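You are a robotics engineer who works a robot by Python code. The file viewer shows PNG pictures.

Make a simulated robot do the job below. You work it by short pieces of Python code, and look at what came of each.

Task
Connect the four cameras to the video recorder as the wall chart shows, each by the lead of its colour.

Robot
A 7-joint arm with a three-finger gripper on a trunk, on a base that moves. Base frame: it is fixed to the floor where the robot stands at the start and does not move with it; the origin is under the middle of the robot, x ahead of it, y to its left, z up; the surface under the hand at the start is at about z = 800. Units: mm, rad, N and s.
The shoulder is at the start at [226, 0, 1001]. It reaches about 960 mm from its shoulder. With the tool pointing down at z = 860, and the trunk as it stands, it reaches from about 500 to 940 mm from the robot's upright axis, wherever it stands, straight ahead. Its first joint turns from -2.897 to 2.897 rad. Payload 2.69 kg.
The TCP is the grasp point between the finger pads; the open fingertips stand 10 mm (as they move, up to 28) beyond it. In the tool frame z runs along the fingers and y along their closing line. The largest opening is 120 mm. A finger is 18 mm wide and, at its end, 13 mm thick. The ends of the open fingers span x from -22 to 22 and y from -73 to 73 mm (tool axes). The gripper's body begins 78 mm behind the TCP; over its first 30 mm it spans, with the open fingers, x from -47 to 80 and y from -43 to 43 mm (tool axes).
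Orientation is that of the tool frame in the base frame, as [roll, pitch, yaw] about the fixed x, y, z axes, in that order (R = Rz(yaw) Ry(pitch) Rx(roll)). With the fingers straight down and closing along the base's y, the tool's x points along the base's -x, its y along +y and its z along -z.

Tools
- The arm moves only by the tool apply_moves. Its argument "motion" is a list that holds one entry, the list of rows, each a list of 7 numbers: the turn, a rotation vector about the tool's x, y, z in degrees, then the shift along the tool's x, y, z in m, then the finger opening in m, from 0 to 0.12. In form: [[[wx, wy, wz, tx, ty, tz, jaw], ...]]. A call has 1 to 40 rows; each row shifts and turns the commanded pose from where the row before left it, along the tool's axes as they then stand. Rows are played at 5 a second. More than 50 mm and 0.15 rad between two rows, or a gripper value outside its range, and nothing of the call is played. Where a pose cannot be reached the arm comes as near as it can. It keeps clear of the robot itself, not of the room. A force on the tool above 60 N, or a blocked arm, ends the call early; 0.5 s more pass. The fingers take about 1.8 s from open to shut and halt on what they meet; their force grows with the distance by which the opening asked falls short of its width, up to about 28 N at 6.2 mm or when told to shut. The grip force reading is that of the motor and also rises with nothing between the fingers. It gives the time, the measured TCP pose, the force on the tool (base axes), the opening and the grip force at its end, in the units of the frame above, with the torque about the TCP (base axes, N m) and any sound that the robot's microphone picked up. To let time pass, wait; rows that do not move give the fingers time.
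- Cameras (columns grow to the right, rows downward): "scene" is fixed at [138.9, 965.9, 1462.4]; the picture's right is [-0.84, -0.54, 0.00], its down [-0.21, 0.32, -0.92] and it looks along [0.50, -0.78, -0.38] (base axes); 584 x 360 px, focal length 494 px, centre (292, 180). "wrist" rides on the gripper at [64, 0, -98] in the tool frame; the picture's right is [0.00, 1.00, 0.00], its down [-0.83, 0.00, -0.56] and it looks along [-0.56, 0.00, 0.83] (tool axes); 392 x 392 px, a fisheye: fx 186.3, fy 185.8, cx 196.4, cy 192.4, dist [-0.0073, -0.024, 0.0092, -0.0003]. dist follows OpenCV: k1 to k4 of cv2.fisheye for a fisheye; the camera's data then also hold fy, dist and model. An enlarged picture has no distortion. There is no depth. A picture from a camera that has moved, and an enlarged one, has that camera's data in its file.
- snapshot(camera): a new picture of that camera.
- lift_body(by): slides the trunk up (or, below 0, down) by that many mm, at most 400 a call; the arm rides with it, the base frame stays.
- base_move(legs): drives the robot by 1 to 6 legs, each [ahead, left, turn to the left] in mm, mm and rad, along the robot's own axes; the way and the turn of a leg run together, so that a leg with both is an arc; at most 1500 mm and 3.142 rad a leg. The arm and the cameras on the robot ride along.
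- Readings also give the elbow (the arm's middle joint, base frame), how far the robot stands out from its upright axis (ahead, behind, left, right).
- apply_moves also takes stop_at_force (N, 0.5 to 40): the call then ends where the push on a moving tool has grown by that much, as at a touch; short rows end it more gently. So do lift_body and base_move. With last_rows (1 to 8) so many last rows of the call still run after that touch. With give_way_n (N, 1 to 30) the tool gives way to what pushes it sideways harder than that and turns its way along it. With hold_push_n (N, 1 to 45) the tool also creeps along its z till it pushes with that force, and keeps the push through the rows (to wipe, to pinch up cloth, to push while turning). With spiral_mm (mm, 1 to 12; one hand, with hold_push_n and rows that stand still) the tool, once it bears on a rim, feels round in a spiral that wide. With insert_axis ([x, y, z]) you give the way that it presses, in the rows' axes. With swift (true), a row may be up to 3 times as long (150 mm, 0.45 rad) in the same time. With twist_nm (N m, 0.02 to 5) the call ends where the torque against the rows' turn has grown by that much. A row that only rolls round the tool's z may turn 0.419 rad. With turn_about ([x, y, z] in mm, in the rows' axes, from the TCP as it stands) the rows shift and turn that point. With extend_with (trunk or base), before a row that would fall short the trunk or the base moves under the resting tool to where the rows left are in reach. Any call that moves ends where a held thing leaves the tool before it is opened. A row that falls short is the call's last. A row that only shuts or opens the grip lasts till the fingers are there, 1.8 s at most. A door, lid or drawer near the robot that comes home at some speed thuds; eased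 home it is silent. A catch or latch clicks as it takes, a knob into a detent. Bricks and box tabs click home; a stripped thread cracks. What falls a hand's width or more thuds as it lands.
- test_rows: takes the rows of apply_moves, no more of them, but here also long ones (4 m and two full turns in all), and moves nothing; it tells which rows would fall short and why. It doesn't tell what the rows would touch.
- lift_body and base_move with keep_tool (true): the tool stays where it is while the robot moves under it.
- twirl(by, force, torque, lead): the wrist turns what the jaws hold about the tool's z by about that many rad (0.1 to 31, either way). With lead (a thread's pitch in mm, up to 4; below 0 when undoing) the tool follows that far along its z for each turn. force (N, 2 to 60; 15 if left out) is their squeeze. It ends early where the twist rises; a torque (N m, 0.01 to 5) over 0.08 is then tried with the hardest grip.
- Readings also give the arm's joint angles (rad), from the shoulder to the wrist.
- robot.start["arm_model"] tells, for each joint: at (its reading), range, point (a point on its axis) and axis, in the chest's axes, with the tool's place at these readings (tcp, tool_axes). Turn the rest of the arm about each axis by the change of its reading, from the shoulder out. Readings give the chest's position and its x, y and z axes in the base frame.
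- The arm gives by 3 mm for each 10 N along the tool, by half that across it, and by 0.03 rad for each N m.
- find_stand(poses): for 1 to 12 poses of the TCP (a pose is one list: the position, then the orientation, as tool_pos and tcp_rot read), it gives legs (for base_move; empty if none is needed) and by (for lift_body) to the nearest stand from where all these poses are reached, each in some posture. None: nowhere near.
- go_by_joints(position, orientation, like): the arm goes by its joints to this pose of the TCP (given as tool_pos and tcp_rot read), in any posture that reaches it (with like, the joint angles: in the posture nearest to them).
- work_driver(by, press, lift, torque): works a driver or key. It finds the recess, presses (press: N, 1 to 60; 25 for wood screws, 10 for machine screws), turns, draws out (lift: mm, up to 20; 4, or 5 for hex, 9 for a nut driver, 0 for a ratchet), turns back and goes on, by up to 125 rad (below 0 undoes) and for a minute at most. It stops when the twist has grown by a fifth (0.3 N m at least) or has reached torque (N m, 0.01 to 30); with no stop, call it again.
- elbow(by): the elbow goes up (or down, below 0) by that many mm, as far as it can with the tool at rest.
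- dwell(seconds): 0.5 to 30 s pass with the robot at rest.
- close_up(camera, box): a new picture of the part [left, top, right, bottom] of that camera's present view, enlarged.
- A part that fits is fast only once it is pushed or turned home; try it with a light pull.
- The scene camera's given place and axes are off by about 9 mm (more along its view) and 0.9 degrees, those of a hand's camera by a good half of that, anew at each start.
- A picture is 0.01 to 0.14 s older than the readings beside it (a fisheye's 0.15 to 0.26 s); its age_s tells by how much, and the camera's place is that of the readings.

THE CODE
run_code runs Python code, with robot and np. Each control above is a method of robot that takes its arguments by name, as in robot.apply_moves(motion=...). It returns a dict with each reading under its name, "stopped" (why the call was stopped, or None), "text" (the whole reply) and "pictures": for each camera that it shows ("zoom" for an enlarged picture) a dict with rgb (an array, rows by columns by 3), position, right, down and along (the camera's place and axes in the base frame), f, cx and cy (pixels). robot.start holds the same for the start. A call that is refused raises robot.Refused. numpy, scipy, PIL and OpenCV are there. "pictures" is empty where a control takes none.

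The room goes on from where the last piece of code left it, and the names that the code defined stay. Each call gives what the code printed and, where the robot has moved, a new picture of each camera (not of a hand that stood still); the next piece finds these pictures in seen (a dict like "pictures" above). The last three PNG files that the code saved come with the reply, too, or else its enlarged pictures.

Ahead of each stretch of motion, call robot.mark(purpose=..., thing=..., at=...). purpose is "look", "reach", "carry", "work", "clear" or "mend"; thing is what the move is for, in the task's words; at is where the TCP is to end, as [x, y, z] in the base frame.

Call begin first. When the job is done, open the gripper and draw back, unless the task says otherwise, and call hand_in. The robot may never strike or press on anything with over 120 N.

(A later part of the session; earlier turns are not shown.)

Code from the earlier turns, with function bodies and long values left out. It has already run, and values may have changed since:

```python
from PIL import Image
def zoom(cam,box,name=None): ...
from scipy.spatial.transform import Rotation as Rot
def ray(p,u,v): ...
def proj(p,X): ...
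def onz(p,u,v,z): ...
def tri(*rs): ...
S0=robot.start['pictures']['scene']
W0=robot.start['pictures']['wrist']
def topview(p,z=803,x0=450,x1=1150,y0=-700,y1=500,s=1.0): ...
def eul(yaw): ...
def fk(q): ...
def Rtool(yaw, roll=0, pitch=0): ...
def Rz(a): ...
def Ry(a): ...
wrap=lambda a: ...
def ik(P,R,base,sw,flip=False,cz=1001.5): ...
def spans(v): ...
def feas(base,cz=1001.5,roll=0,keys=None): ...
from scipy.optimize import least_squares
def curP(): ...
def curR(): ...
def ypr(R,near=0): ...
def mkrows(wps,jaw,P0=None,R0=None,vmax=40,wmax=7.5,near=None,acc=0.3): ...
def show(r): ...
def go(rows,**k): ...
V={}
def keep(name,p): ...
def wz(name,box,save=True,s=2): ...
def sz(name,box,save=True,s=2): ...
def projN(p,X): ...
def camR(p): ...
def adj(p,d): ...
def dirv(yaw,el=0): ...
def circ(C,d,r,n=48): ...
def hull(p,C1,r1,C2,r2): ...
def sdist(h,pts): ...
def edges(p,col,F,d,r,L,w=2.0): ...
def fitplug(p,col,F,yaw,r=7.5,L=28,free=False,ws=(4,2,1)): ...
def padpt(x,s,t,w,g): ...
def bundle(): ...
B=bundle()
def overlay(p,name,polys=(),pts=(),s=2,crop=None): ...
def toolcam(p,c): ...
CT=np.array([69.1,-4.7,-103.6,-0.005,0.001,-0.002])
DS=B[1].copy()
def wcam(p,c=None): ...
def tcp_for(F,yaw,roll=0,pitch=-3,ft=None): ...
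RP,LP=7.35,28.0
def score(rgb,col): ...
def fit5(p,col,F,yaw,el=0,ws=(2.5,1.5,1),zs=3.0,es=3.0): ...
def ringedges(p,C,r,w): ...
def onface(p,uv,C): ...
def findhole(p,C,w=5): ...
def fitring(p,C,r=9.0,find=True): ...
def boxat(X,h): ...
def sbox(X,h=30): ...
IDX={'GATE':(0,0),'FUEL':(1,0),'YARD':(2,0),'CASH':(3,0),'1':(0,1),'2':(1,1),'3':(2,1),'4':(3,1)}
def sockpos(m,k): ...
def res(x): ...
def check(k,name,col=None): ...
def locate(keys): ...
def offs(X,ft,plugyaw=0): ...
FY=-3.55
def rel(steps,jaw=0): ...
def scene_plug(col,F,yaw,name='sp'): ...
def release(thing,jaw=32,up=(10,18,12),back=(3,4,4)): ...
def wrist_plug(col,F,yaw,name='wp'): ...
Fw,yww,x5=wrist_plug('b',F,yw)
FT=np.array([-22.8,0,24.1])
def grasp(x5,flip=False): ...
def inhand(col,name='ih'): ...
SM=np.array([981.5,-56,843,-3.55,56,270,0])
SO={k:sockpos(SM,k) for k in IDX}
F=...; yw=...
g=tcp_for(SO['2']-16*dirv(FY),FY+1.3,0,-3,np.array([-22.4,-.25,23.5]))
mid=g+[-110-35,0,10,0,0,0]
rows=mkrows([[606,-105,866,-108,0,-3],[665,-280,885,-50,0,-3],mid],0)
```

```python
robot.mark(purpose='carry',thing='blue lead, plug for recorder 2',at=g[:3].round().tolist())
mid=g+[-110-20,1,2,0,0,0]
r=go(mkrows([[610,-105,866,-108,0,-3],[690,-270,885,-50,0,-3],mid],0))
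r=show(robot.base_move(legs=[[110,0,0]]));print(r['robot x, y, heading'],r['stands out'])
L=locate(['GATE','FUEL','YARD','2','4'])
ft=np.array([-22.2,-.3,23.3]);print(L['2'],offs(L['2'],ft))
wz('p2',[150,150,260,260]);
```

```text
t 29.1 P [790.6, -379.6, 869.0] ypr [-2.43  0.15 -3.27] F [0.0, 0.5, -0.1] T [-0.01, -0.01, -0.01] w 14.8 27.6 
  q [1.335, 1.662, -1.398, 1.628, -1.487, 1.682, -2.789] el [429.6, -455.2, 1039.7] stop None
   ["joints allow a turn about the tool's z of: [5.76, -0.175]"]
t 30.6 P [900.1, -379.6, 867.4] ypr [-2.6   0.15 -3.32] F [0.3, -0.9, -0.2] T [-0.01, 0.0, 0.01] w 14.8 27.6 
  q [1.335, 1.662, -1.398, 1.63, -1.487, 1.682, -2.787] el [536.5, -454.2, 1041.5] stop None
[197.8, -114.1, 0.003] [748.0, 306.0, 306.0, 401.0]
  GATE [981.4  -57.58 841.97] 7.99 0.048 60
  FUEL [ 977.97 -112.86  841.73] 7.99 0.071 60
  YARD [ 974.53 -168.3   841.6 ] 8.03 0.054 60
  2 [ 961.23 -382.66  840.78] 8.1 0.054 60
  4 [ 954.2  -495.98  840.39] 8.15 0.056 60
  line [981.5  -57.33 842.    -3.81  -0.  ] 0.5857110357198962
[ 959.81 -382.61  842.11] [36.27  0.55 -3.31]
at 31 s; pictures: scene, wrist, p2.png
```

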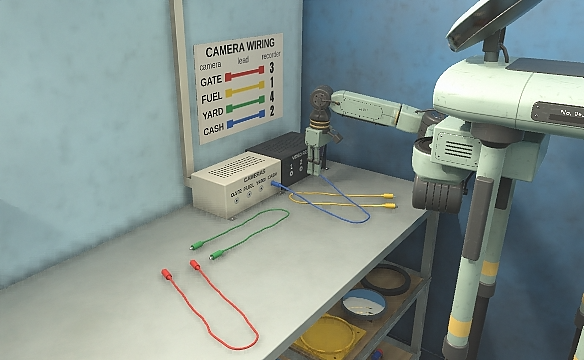

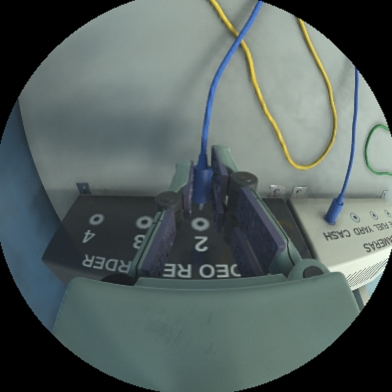

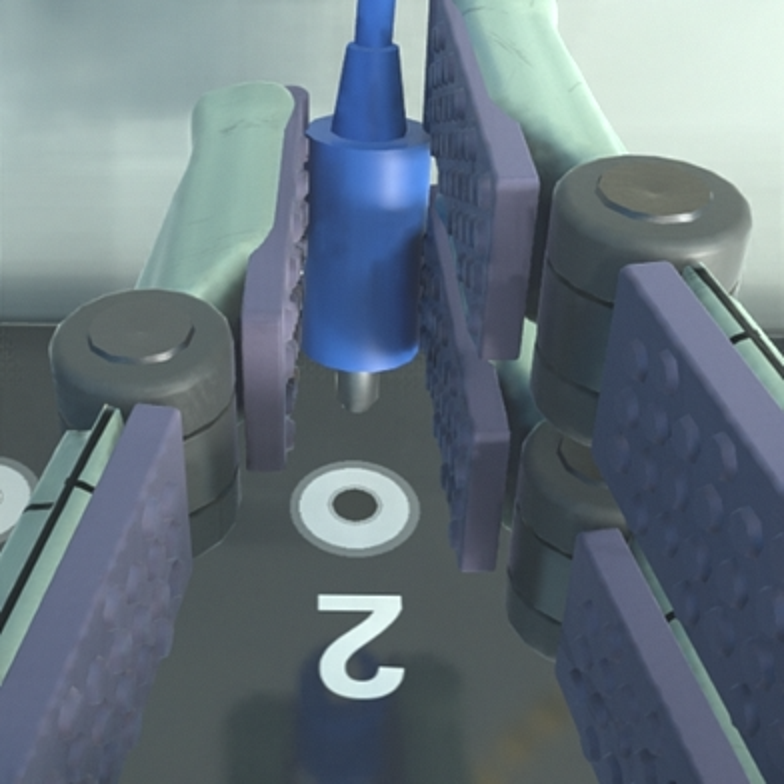

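```python
p=wcam(wz('ih2',[170,152,235,217]));sz('p2s',sbox(curP()-[0,0,20],25));sz('p2t',[270,165,410,250])
yw=ypr(curR())[0]
x,E,e=fit5(p,'b',p['P']+p['R']@FT+[0,0,4],yw,15,ws=(2,1,.7),zs=3,es=10);print(x,e,p['R'].T@(x[:3]-p['P']))
```

```text
[ 925.07 -381.05  847.1    -5.48   18.28] 1.9123368336333297 [-23.8   -0.37  21.72]
at 31 s; pictures: ih2.png, p2s.png, p2t.png
```

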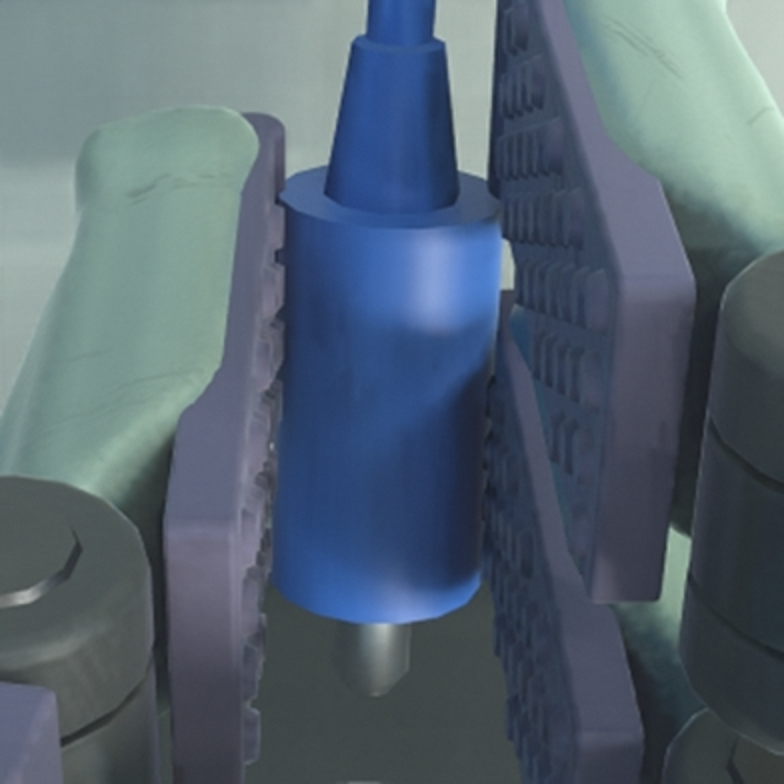

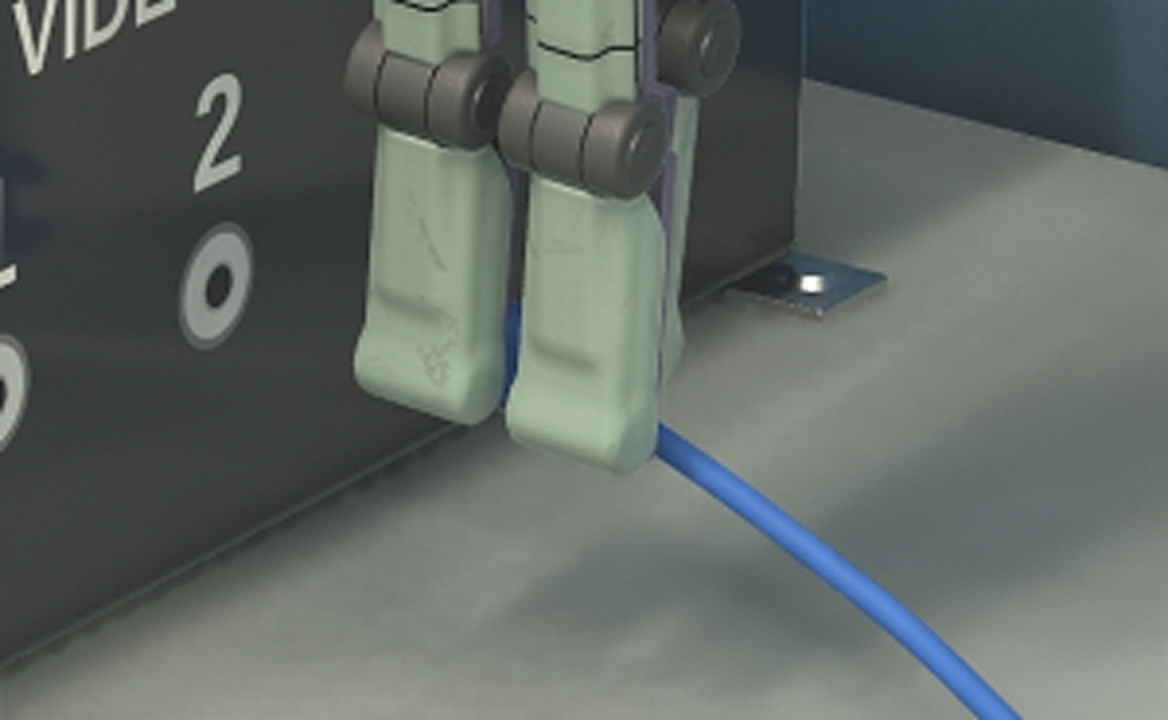

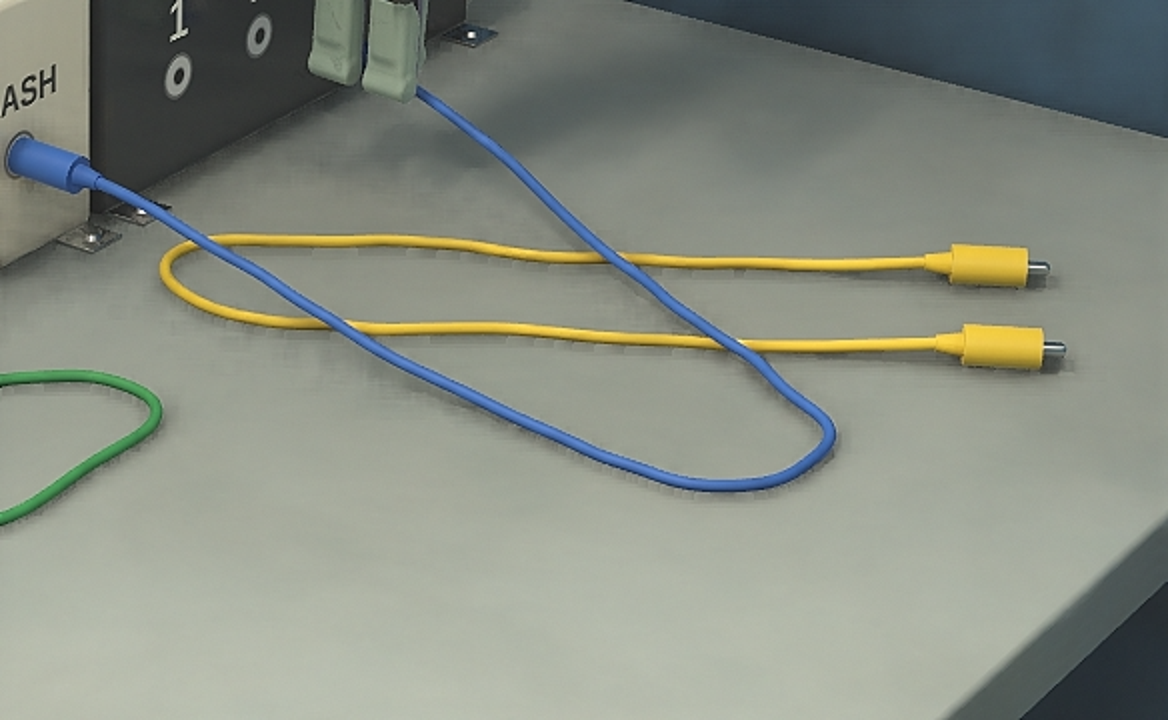

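```python
def feat(p,F,el,geo):
    # tool frame; el: nose-up angle from the tool's -x axis. rows of: relief end, relief base, rear rim, front rim (upper edges), pin tip ; width at rear
    d=np.array([-np.cos(np.radians(el)),0,-np.sin(np.radians(el))]);up=np.array([-d[2],0,d[0]]);t=toolcam(p,CT)
    pts=[F-geo[0]*d+geo[1]*up,F-28*d+geo[2]*up,F-28*d+RP*up,F+RP*up]
    c=F+geo[3]*d;v=c-t['position'];n=np.cross(v,[0,1,0]);n/=np.linalg.norm(n);n*=np.sign(n@d)
    pts.append(c+2.6*n);return projN(t,np.array(pts))[:,1]*2
refs=[(V['g1'],[-23.0,-.24,24.25],-3.0,[70,160,173,364,390]),(V['wp'],[-24.3,-2.5,48.3],-3.0,[177,301,317,599,641])]
s=least_squares(lambda g:np.concatenate([feat(p,np.array(F),el,[g[0],2.6,g[1],g[2]])-o for p,F,el,o in refs]),[38,4.1,6.5]);print(s.x,s.fun);GEO=[s.x[0],2.6,s.x[1],s.x[2]]
def pitchfit(p,o,zc=23.0,sz_=.7):
    def res(v):
        F=np.array([v[0],-.3,v[1]]);return np.r_[(feat(p,F,v[2],GEO)-o)/1.5,(v[1]+18*np.sin(np.radians(v[2]))-zc)/sz_]
    s=least_squares(res,[-23,24,0]);print('F',s.x[:2],'el(tool)',s.x[2],s.fun,np.sqrt(np.diag(np.linalg.inv(s.jac.T@s.jac))));return s.x
pitchfit(V['p1plug'],[58,222,246,589,632]);pitchfit(V['ih'],[45,205,228,575,619]);pitchfit(V['c1'],[146,266,283,541,573]);v=pitchfit(V['ih2'],[48,213,228,624,697])
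```

```text
[37.96  4.53  6.98] [ 3.02  1.58  1.76  4.22  1.95 -2.13 -1.28 -1.   -0.96 -1.31]
F [-23.    23.18] el(tool) -3.141428132096198 [ 2.17 -1.27 -1.32  0.59 -0.31 -1.15] [0.38 0.48 0.41]
F [-22.4   23.97] el(tool) -2.9345290241420128 [ 0.25 -0.37 -0.06  0.45 -0.26  0.07] [0.37 0.48 0.41]
F [-23.52  23.95] el(tool) -3.0875036542274836 [ 0.39 -0.57  0.    0.32 -0.16 -0.03] [0.41 0.52 0.48]
F [-21.91  19.97] el(tool) 8.85103306834347 [ 0.57 -0.07 -0.58  0.29 -0.25 -0.37] [0.3  0.38 0.52]
at 31 s; pictures: none, as the robot has not moved
```

```python
for nm,uv in (('q1',(405,603)),('i1',(405,528)),('i2',(405,533))):
    print(nm,onz(toolcam(V[nm],CT),uv[0]/2,uv[1]/2,23.3-9.5))
for nm,uv in (('q1',(40,208)),('i1',(40,159)),('i2',(40,151))):
    print(nm,'foot',onz(toolcam(V[nm],CT),uv[0]/2,uv[1]/2,23.3+41))
for nm in ('p1','q1','i1','i2','wp','ih','ih2'):
    v=V[nm];print(nm,v['P'],v['R'].T@(v['position']-v['P']),Rot.from_matrix(camR(toolcam(v,np.zeros(6))).T@v['R'].T@camR(v)).as_rotvec()*1e3)
tip=np.array([-28.8,-.55,18.9]);print(offs(L['2'],tip))
```

```text
q1 [-40.34  -0.29  13.8 ]
i1 [-23.91  -0.57  13.8 ]
i2 [-24.37  -0.57  13.8 ]
q1 foot [-36.67 -34.03  64.3 ]
i1 foot [-21.3  -32.73  64.3 ]
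i2 foot [-20.48 -32.66  64.3 ]
p1 [ 889.6 -217.1  879.2] [ 65.21   1.21 -99.33] [-0.01  0.08 -4.68]
q1 [ 931.7 -222.   865.4] [ 64.12  -0.03 -99.04] [ 3.21  3.87 -5.77]
i1 [ 945.  -222.9  866.9] [ 64.43   1.57 -99.01] [ 0.19  1.79 -6.04]
i2 [ 945.4 -222.8  866.1] [ 65.35  -0.31 -98.57] [ 1.3   2.58 -4.77]
wp [608.5 -84.2 854.9] [ 63.6   -1.02 -97.  ] [-1.08  1.18 -4.95]
ih [605.7 -85.6 829.1] [  63.83   -1.98 -100.66] [ 1.3   0.17 -5.92]
ih2 [ 900.1 -379.6  867.4] [ 64.29   1.87 -99.49] [ 1.22  2.15 -3.18]
[29.93  0.7  -8.09]
at 31 s; pictures: none, as the robot has not moved
```

```python
r=go(rel([[5,.2,-2.5],[8,.3,-3.6],[6,.2,-1.8],[3,0,0]]))
L=locate(['GATE','FUEL','YARD','2','4']);print(offs(L['2'],tip))
wz('ih3',[170,152,235,217]);wz('q2',[166,168,234,236])
```

```text
t 31.8 P [921.5, -379.7, 861.6] ypr [-2.6   0.15 -3.32] F [1.0, -0.3, 0.0] T [0.0, 0.04, 0.0] w 14.8 27.8 
  q [1.279, 1.656, -1.417, 1.555, -1.504, 1.67, -2.808] el [555.1, -446.7, 1037.4] stop None
   ["joints allow a turn about the tool's z of: [5.934, -0.175]"]
numpy/_core/fromnumeric.py:3860: RuntimeWarning: Mean of empty slice.
  return _methods._mean(a, axis=axis, dtype=dtype,
numpy/_core/_methods.py:144: RuntimeWarning: invalid value encountered in scalar divide
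  ret = ret.dtype.type(ret / rcount)
GATE fail
  FUEL [ 977.99 -112.57  844.27] 7.98 0.068 60
  YARD [ 974.56 -167.83  844.09] 8.02 0.056 60
  2 [ 961.24 -382.51  843.25] 8.12 0.056 55
  4 [ 954.17 -496.5   842.84] 8.19 0.061 60
  line [981.46 -57.21 844.72  -3.85  -0.  ] 0.516692333030619
[ 8.31 -0.4   0.59]
at 32 s; pictures: scene, wrist, ih3.png, q2.png
```

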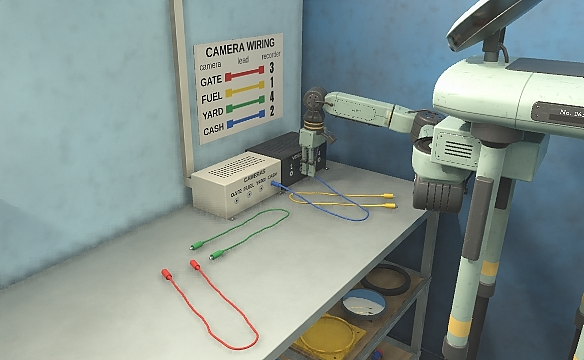

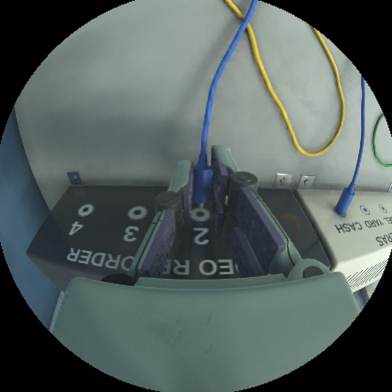

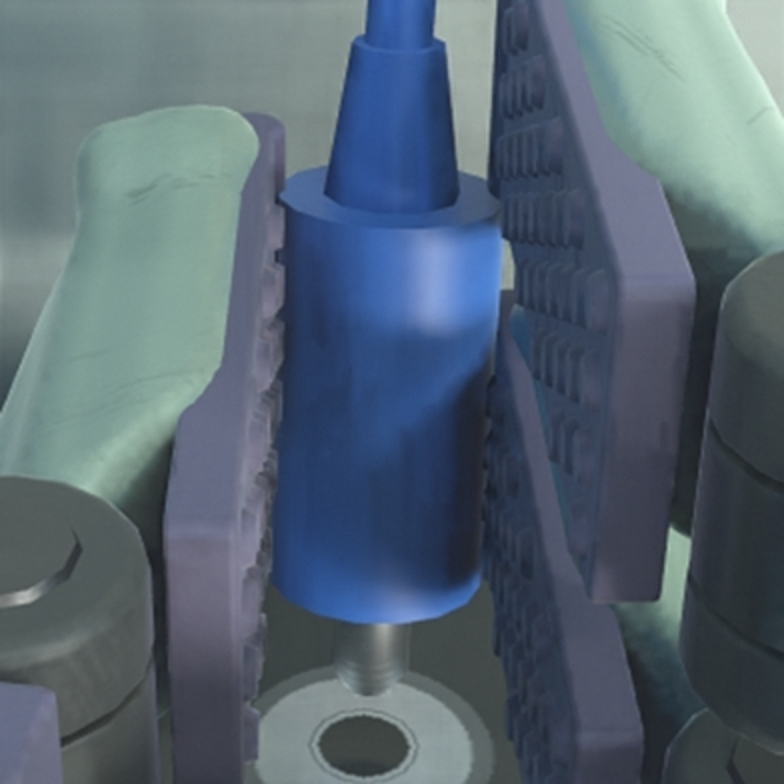

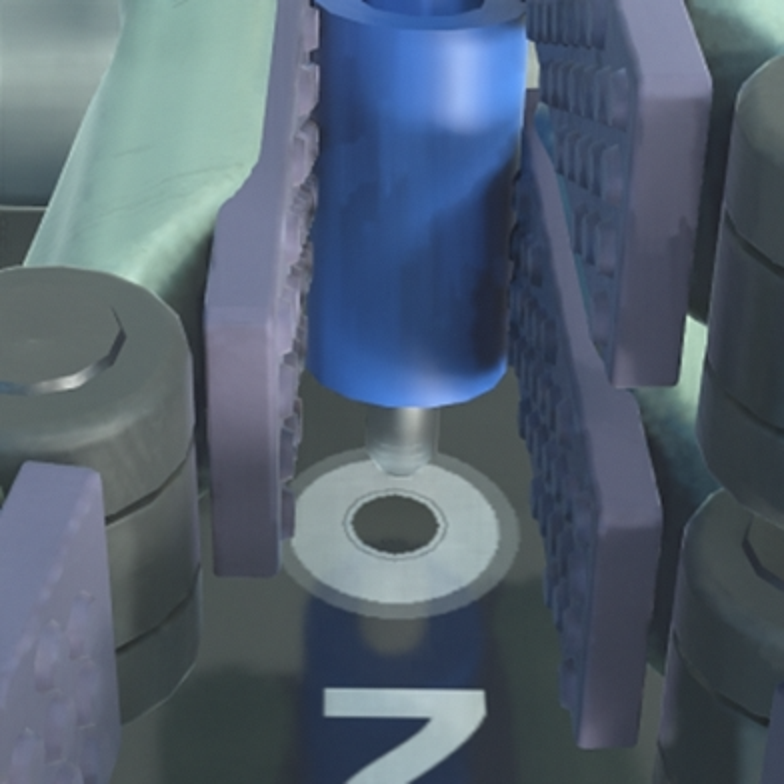

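```python
robot.mark(purpose='work',thing='blue lead, plug into recorder 2',at=(curP()+15.5*dirv(FY)+[0,0,5]).round().tolist())
r=go(rel([[4,-.4,.3],[4,0,0],[2.6,0,.6],[.6,0,1.6],[.6,0,1.6],[.6,0,1.6],[0,0,0],[0,0,0]]),stop_at_force=9)
wz('ih4',[170,152,235,217]);
```

```text
t 33.2 P [930.1, -379.9, 863.0] ypr [-2.26  0.21 -2.64] F [-5.9, 1.6, 0.9] T [0.03, 0.05, 0.05] w 14.8 27.7 
  q [1.251, 1.66, -1.422, 1.51, -1.501, 1.677, -2.827] el [567.6, -442.4, 1040.2] stop stopped in row 5: the force on the tool changed by as much as was asked; the commanded pose now lies on the row's line, as far along as the tool got
   ["joints allow a turn about the tool's z of: [5.934, -0.175]", "stopped in row 5: the force on the tool changed by as much as was asked; the commanded pose now lies on the row's line, as far along as the tool got"]
at 33 s; pictures: scene, wrist, ih4.png
```

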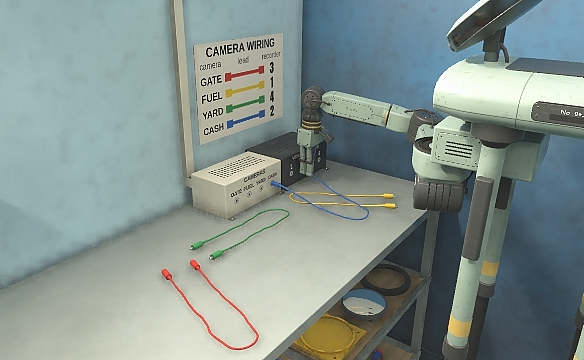

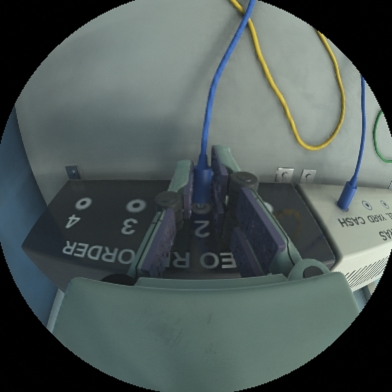

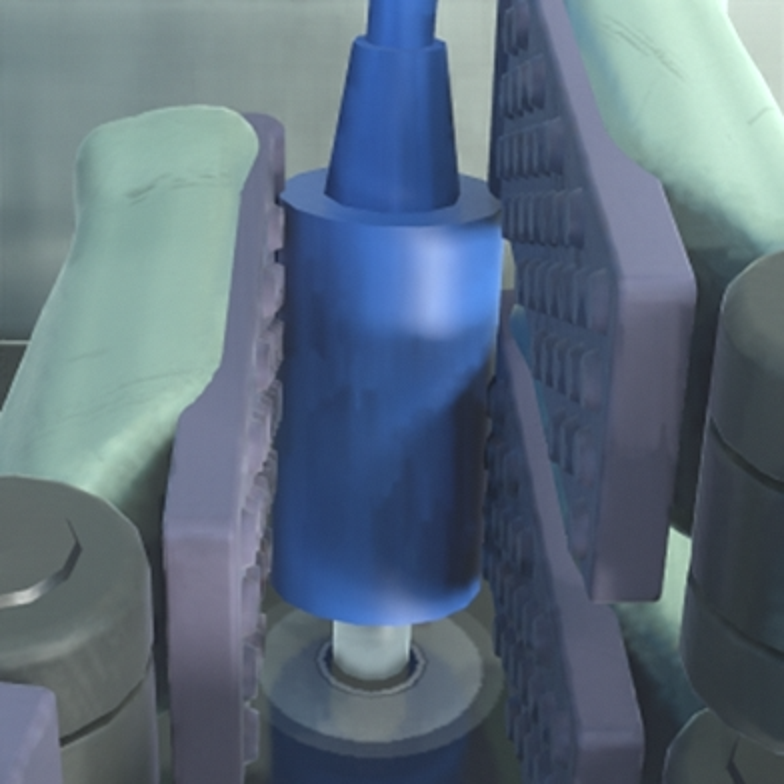

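```python
r=go(rel([[.2,.15,1.8],[.1,.15,1.8],[.1,0,1.8],[0,0,0],[0,0,0]]),stop_at_force=14)
wz('ih5',[170,152,235,217]);
```

```text
t 34.3 P [930.6, -380.4, 862.1] ypr [-2.32  0.15 -2.46] F [-8.4, 1.2, -5.9] T [0.08, 0.36, 0.05] w 14.8 27.5 
  q [1.248, 1.663, -1.422, 1.506, -1.497, 1.681, -2.831] el [568.2, -443.1, 1038.9] stop None
   ['mean force: [-7.78, 1.54, -6.26]', "joints allow a turn about the tool's z of: [5.934, -0.175]"]
at 34 s; pictures: scene, wrist, ih5.png
```

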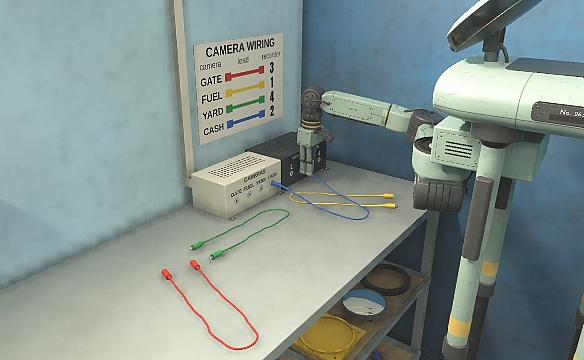

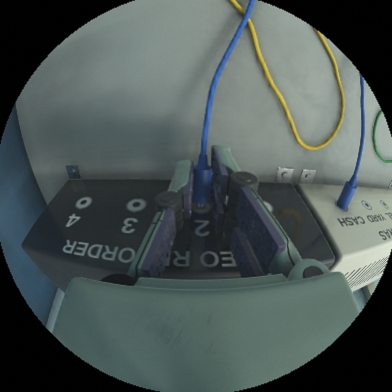

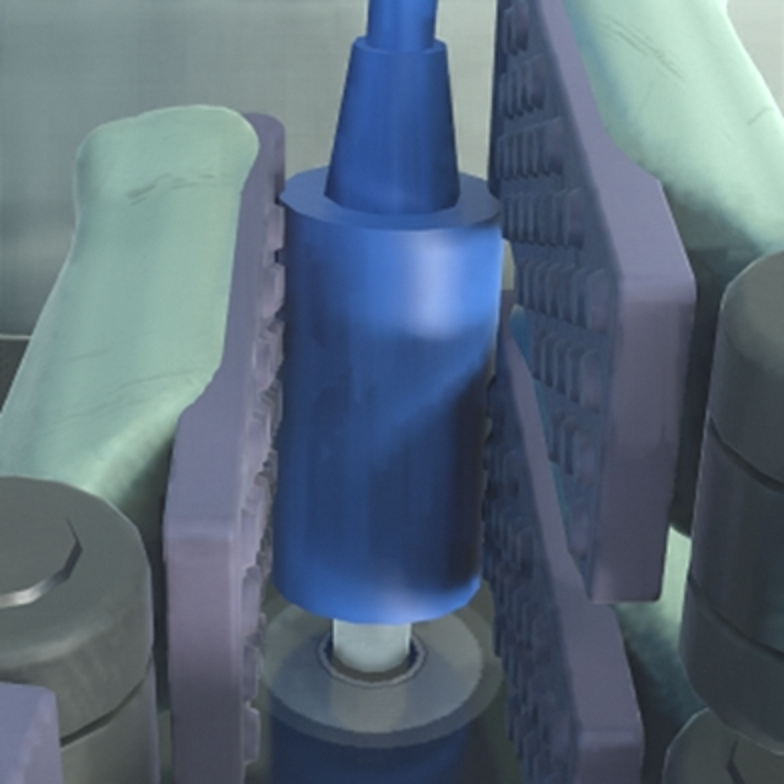

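```python
robot.mark(purpose='mend',thing='blue lead, plug tilted in the grip',at=(curP()+[0,0,5]).round().tolist())
r=go(rel([[0,0,0],[0,0.2,1.5],[0,0,1.5],[0,0,0],[0,0,0]],12.2))
wz('ih6',[170,152,235,217]);
```

```text
t 36.0 P [930.5, -378.8, 867.8] ypr [-2.9   0.03 -2.58] F [-5.4, 0.1, -3.2] T [0.04, 0.22, 0.02] w 14.8 8.1 
  q [1.246, 1.67, -1.419, 1.504, -1.494, 1.686, -2.82] el [569.9, -442.7, 1041.6] stop None
   ['mean force: [-6.14, 0.81, -3.14]', "joints allow a turn about the tool's z of: [5.934, -0.175]"]
at 36 s; pictures: scene, wrist, ih6.png
```

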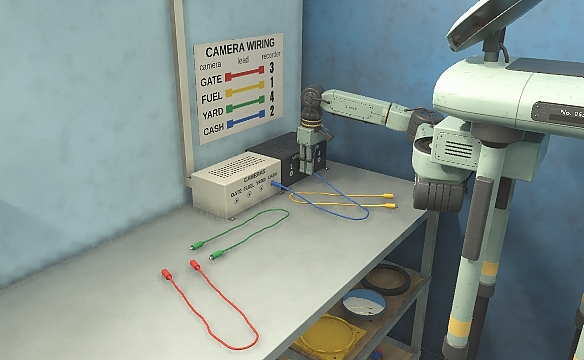

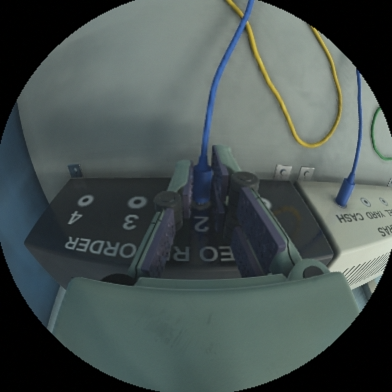

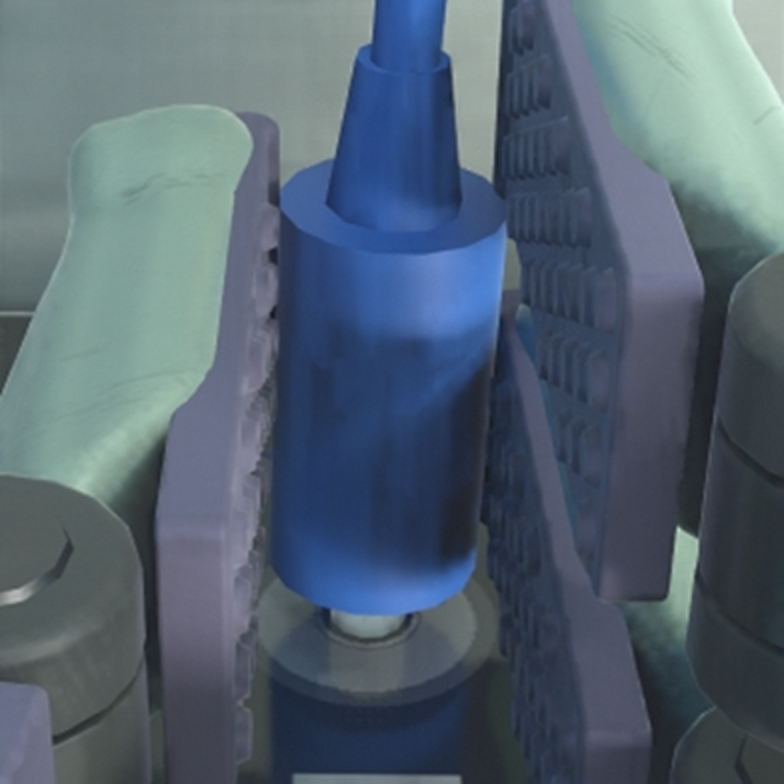

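```python
robot.mark(purpose='work',thing='blue lead, plug into recorder 2',at=(curP()+6.5*dirv(FY)).round().tolist())
r=go(rel([[0,0,0],[2.5,.1,0],[2.5,0,0],[2.5,0,0],[2,0,0]],0),stop_at_force=18)
wz('ih7',[170,152,235,217]);sz('i2s',sbox(SO['2'],22))
```

```text
t 37.6 P [937.5, -381.1, 867.2] ypr [-2.55  0.15 -1.95] F [-18.2, 2.2, -1.7] T [0.05, 0.57, 0.07] w 14.8 27.4 
  q [1.222, 1.672, -1.424, 1.466, -1.491, 1.695, -2.838] el [578.9, -438.5, 1042.9] stop None
   ["joints allow a turn about the tool's z of: [5.934, -0.175]", 'heard: snap']
at 38 s; pictures: scene, wrist, ih7.png, i2s.png
```

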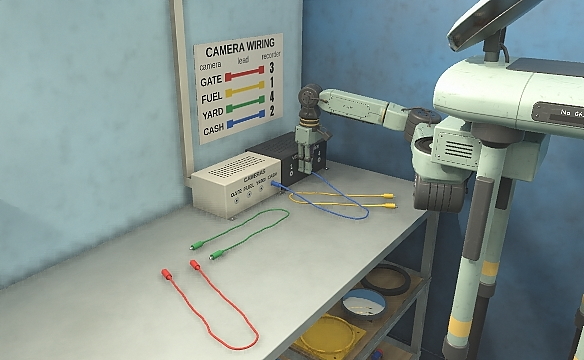

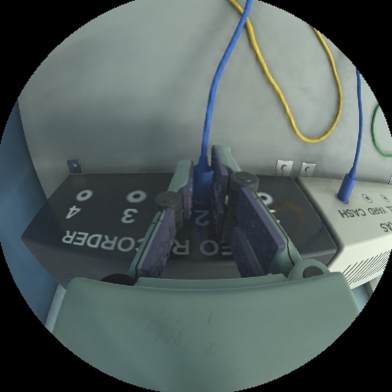

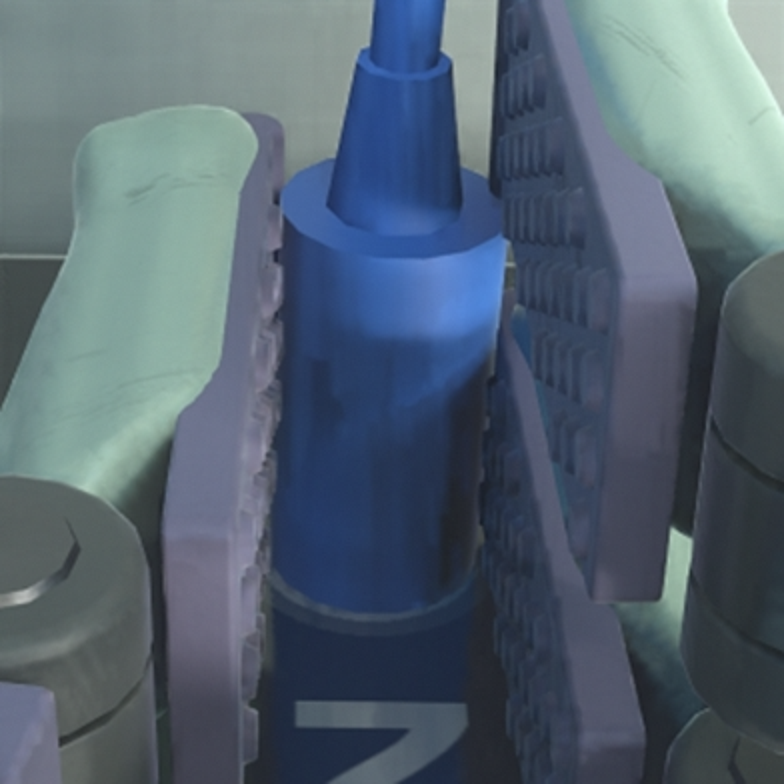

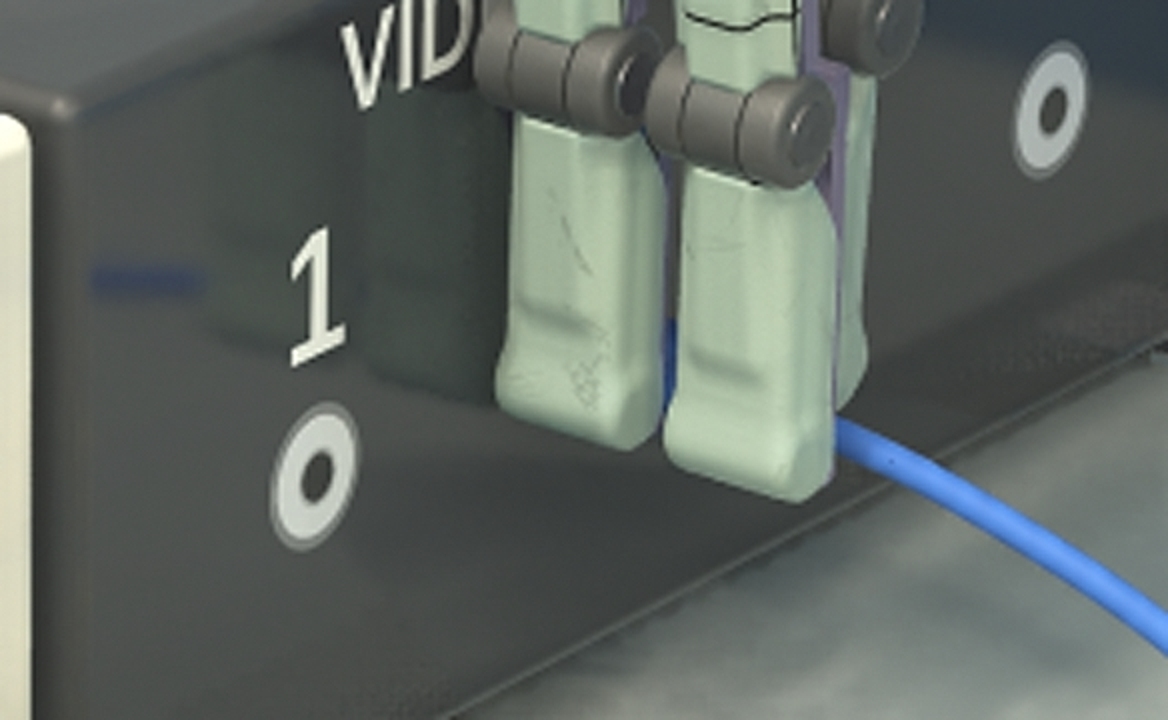

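```python
r=go(rel([[-2.4,.1,-.2],[-2.3,.1,-.2],[0,0,0],[0,0,0]]))
wz('ih8',[170,152,235,217],s=1)
Fy1,yy1=scene_plug('y',B[5]['y1'],-153.7);Fy2,yy2=scene_plug('y',B[5]['y2'],-153.7)
def top(name='top'):
    p=adj(zoom('scene',[150,150,420,360]),DS);Image.fromarray(topview(p,x1=1020,y0=-620,y1=450)).save(name+'.png')
top()
```

```text
t 38.5 P [937.2, -381.0, 867.0] ypr [-2.73  0.03 -2.64] F [-7.2, 1.4, -1.4] T [0.04, 0.28, 0.06] w 14.8 28.0 
  q [1.232, 1.672, -1.421, 1.482, -1.496, 1.684, -2.829] el [574.5, -437.8, 1043.0] stop None
   ['mean force: [-6.76, 0.59, -2.45]', "joints allow a turn about the tool's z of: [5.934, -0.175]"]
scene plug [ 608.59 -354.82 -154.41] 0.29
scene plug [ 640.81 -419.49 -153.46] 0.26
at 39 s; pictures: scene, wrist, ih8.png, sp.png, top.png
```

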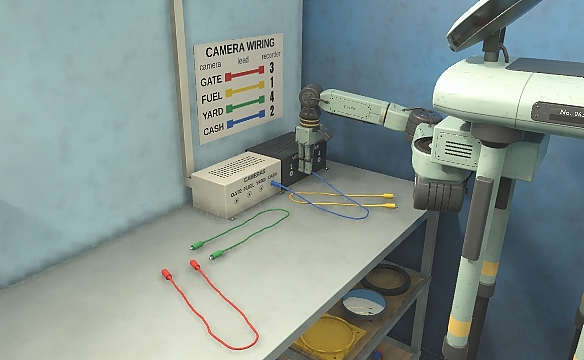

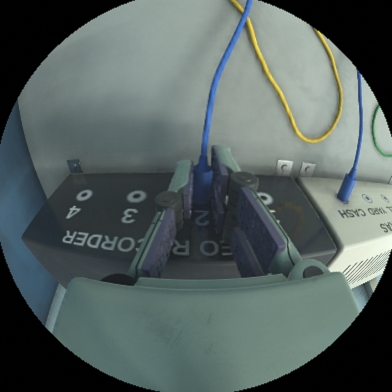

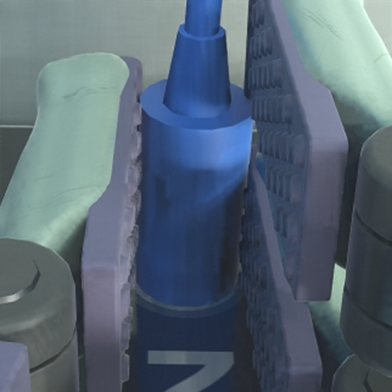

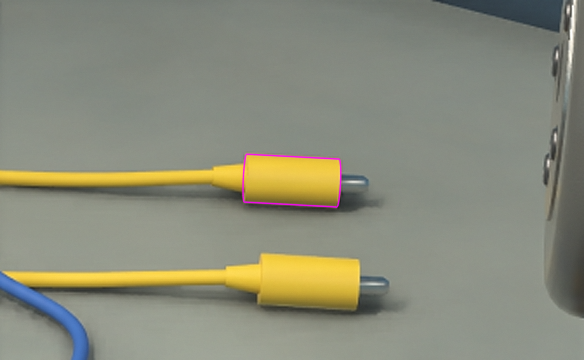

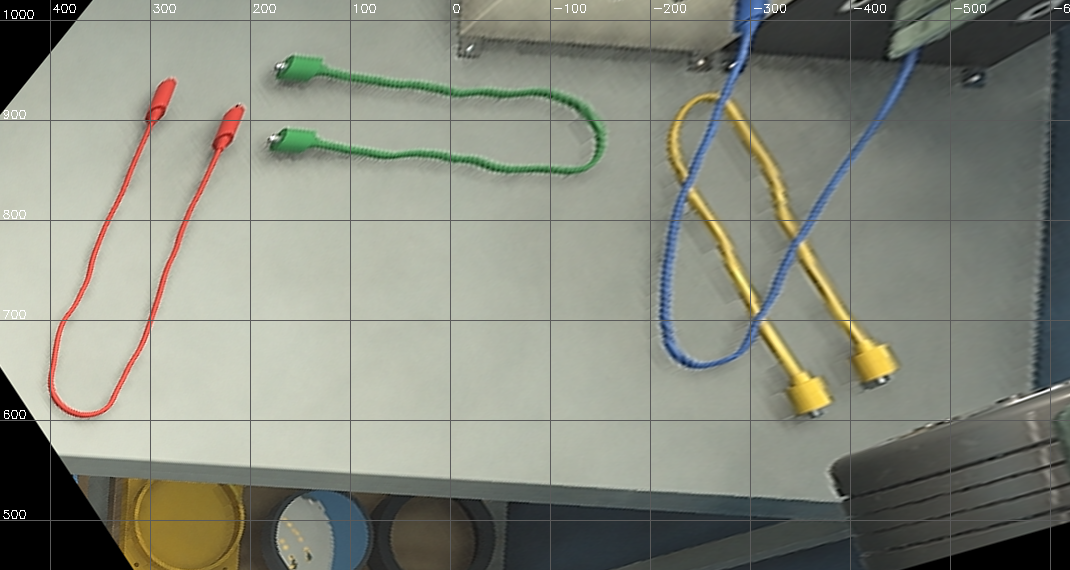

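```python
r=go(rel([[-2,0,-.5],[-1.7,0,-.5],[0,0,0],[0,0,0]]))
wz('ih8',[170,152,235,217],s=1)
W0c=wcam(dict(W0,P=V['wb']['P'],R=V['wb']['R']))
for uv in [(57/3,361/3),(90/3,520/3),(170/3,690/3)]:print('table edge',onz(W0c,*uv,800))
for uv in [(343/3,40/3),(331/3,150/3),(327/3,275/3)]:print('wall foot',onz(W0c,*uv,0))
print(onz(adj(S0,DS),449,190.5,800),onz(adj(S0,DS),330,161.5,800))
for P,yw in [([925,-380,905],-3),([800,-395,905],-70),([730,-400,890],-110),([662,-409,855],-153),([662,-409,830],-153),([630,-344,830],-154)]:
    for sw in (70,85):
        o=ik(P,Rtool(yw,0,-3),[197.8,-114.1,0],np.radians(sw));print(P,sw,o[0],o[2])
```

```text
t 39.4 P [935.4, -379.7, 867.8] ypr [-2.79 -0.03 -3.38] F [3.7, -0.8, -0.3] T [-0.01, -0.02, -0.02] w 14.8 27.5 
  q [1.243, 1.669, -1.417, 1.501, -1.503, 1.672, -2.82] el [572.0, -441.7, 1044.8] stop None
   ['mean force: [3.07, -1.13, -0.77]', "joints allow a turn about the tool's z of: [5.934, -0.175]"]
table edge [ 509.36 -578.98  800.  ]
table edge [ 707.05 -603.05  800.  ]
table edge [ 983.03 -603.13  800.  ]
wall foot [ -87.69 -549.09    0.  ]
wall foot [ 210.22 -571.31    0.  ]
wall foot [ 515.02 -596.48    0.  ]
[ 509.14 -584.41  800.  ] [ 970.29 -603.47  800.  ]
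[925, -380, 905] 70 [ 1.28  1.99 -1.65  1.51 -1.16  1.47 -2.89] [ 553.33 -420.29 1144.02]
[925, -380, 905] 85 [ 1.27  1.81 -1.46  1.51 -1.36  1.64 -2.83] [ 559.33 -437.73 1089.45]
[800, -395, 905] 70 [ 1.63  2.02 -1.52  1.89 -1.18  1.47 -1.67] [ 438.91 -439.16 1159.45]
[800, -395, 905] 85 [ 1.61  1.81 -1.38  1.89 -1.34  1.67 -1.61] [ 446.09 -463.24 1093.38]
[730, -400, 890] 70 [ 1.82  2.01 -1.49  2.06 -1.18  1.47 -0.99] [ 377.28 -436.71 1158.35]
[730, -400, 890] 85 [ 1.79  1.79 -1.36  2.06 -1.32  1.68 -0.92] [ 382.26 -462.98 1087.51]
[662, -409, 855] 70 [ 2.01  1.98 -1.52  2.19 -1.22  1.43 -0.31] [ 316.59 -427.39 1147.08]
[662, -409, 855] 85 [ 1.98  1.75 -1.41  2.19 -1.34  1.65 -0.24] [ 315.   -451.87 1071.6 ]
[662, -409, 830] 70 [ 1.99  1.96 -1.58  2.21 -1.27  1.39 -0.29] [ 319.61 -433.14 1136.39]
[662, -409, 830] 85 [ 1.98  1.72 -1.46  2.21 -1.4   1.62 -0.24] [ 314.87 -454.1  1059.56]
[630, -344, 830] 70 [ 2.06  1.96 -1.5   2.42 -1.26  1.38 -0.12] [ 297.79 -422.63 1142.11]
[630, -344, 830] 85 [ 2.03  1.72 -1.41  2.42 -1.36  1.61 -0.05] [ 296.08 -447.24 1061.02]
at 39 s; pictures: scene, wrist, ih8.png
```

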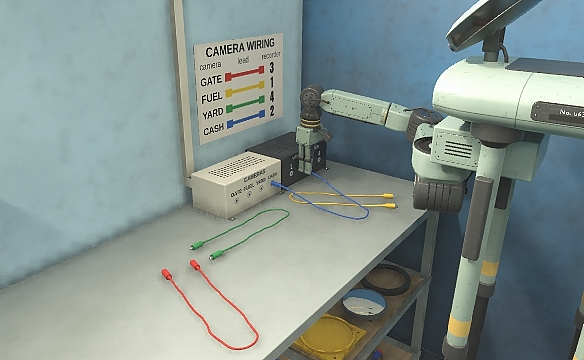

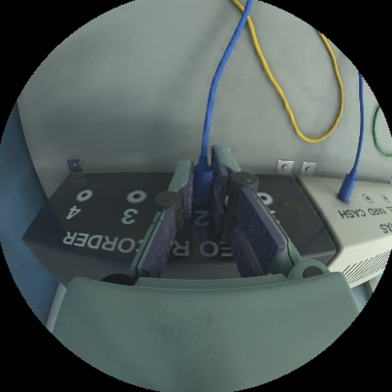

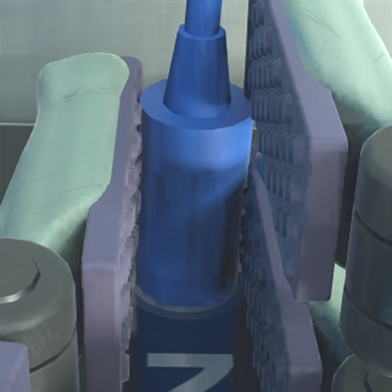

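```python
release('blue lead, plug in recorder 2')
g=tcp_for(Fy2,yy2)
rows=mkrows([[705,-405,895,yy2+25,0,-3],g+[0,0,25,0,0,0]],32,vmax=45,wmax=8,near=0)
t=robot.test_rows(motion=[rows])['text'];print(len(rows),t)
if t.startswith('every'):
    robot.mark(purpose='reach',thing='yellow lead, plug for recorder 1',at=g[:3].round().tolist())
    r=go(rows);print(r['stands out'])
    Fw,yww,x5=wrist_plug('y',Fy2,yy2)
    sz('d2s',sbox(SO['2']-20*dirv(FY),25),s=1)
```

```text
t 41.1 P [920.9, -378.5, 908.0] ypr [-2.79 -0.09 -3.38] F [-1.4, -0.4, 1.0] T [0.0, -0.03, 0.01] w 32.6 0.0 
  q [1.265, 1.723, -1.365, 1.513, -1.449, 1.724, -2.815] el [560.2, -443.1, 1063.0] stop None
   ["joints allow a turn about the tool's z of: [5.934, -0.175]"]
22 every row is in reach
t 46.0 P [665.5, -410.7, 855.1] ypr [-153.3    -0.03   -2.81] F [0.8, -0.2, 0.1] T [0.0, -0.05, -0.01] w 32.6 0.0 
  q [1.979, 1.826, -1.445, 2.178, -1.304, 1.574, -0.253] el [318.2, -445.9, 1095.8] stop None
   ["joints allow a turn about the tool's z of: [1.047, -2.793]"]
[557.0, 306.0, 306.0, 399.0]
wrist plug [ 640.89 -421.23 -154.25] 0.36 free [ 641.13 -421.1   807.51 -154.24   -1.21] 0.37 tool [-24.08  -1.63  48.83]
at 46 s; pictures: scene, wrist, wp.png, d2s.png
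```

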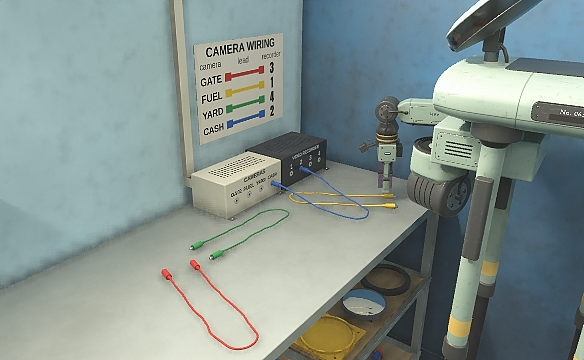

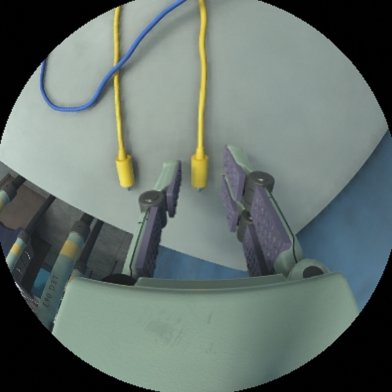

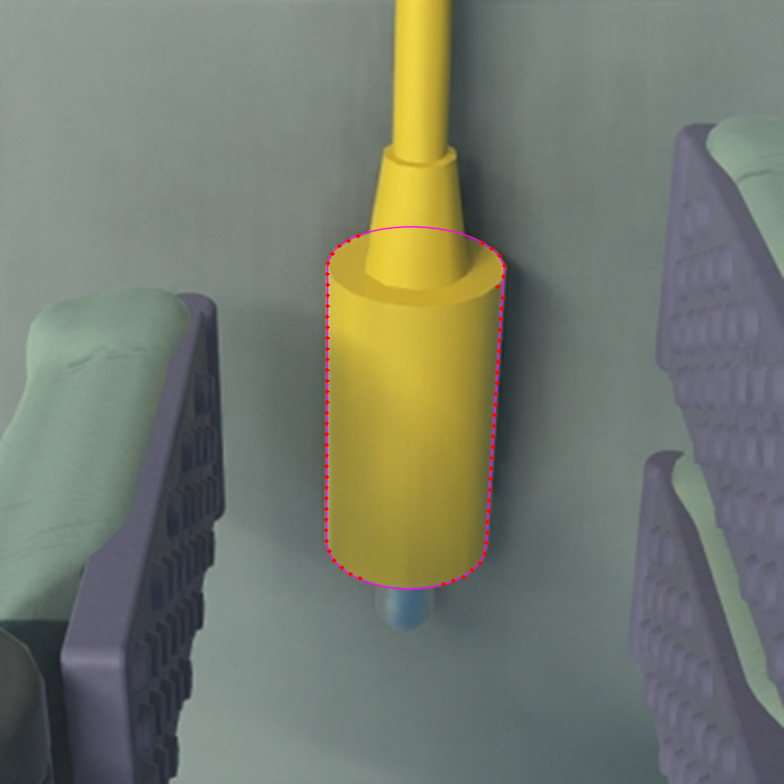

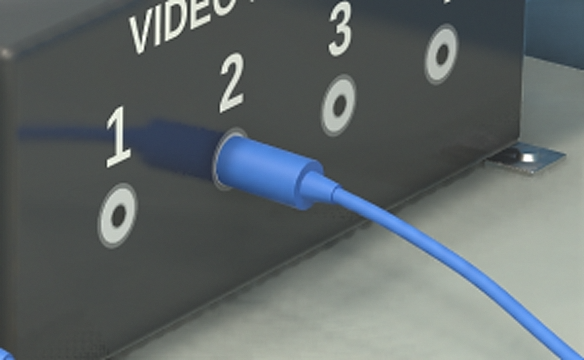

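```python
FT=np.array([-23.0,0,24.0])
r=grasp(x5);wz('ih',[170,152,235,217],s=1)
ft=np.array([-22.7,-.35,23.5])
g=tcp_for(SO['1']-19*dirv(FY),FY+1.2,0,-3,ft);print(g)
rows=mkrows([[668,-414,862,-145,0,-3],[790,-410,900,-60,0,-3],[885,-330,888,-8,0,-3],g],0,vmax=35,wmax=7,acc=.25)
t=robot.test_rows(motion=[rows])['text'];print(len(rows),t)
if t.startswith('every') and 13<r['gripper_width']<17:
    robot.mark(purpose='carry',thing='yellow lead, plug for recorder 1',at=g[:3].round().tolist())
    r=go(rows)
    L=locate(['GATE','FUEL','YARD','1','3','4']);print(offs(L['1'],ft))
    wz('ih2',[170,152,235,217]);sz('p2t',[260,155,410,250])
```

```text
grasp [ 662.95 -410.57  830.27 -154.24    0.     -3.  ]
t 48.1 P [662.8, -410.5, 829.7] ypr [-154.51   -0.09   -2.81] F [0.2, 0.6, -0.4] T [-0.02, 0.0, 0.04] w 14.7 28.2 
  q [1.981, 1.801, -1.501, 2.197, -1.356, 1.541, -0.229] el [315.6, -447.7, 1084.6] stop None
   ['mean force: [0.41, -0.21, 0.11]', "joints allow a turn about the tool's z of: [1.571, -2.793]"]
[ 921.95 -322.98  865.28   -2.35    0.     -3.  ]
26 every row is in reach
t 53.7 P [919.4, -322.4, 863.6] ypr [-2.27 -0.09 -2.52] F [-0.4, 0.2, -0.1] T [0.05, -0.04, -0.01] w 15.2 28.1 
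  q [1.236, 1.674, -1.421, 1.653, -1.475, 1.672, -2.669] el [573.7, -437.2, 1044.2] stop None
   ["joints allow a turn about the tool's z of: [5.76, -0.175]"]
  GATE [981.4  -57.63 842.03] 8.0 0.056 60
  FUEL [ 977.92 -113.7   842.36] 8.01 0.06 60
  YARD [ 974.48 -169.23  842.6 ] 7.97 0.056 60
  1 [ 964.78 -325.57  843.32] 7.91 0.059 60
  3 [ 957.98 -435.18  843.85] 7.85 0.054 60
  4 [ 954.6  -489.58  844.15] 7.84 0.028 60
  line [982.2  -56.   841.39  -3.3   -0.  ] 0.8348593211092066
[23.65 -0.37  0.31]
at 54 s; pictures: scene, wrist, ih.png, ih2.png, p2t.png
```

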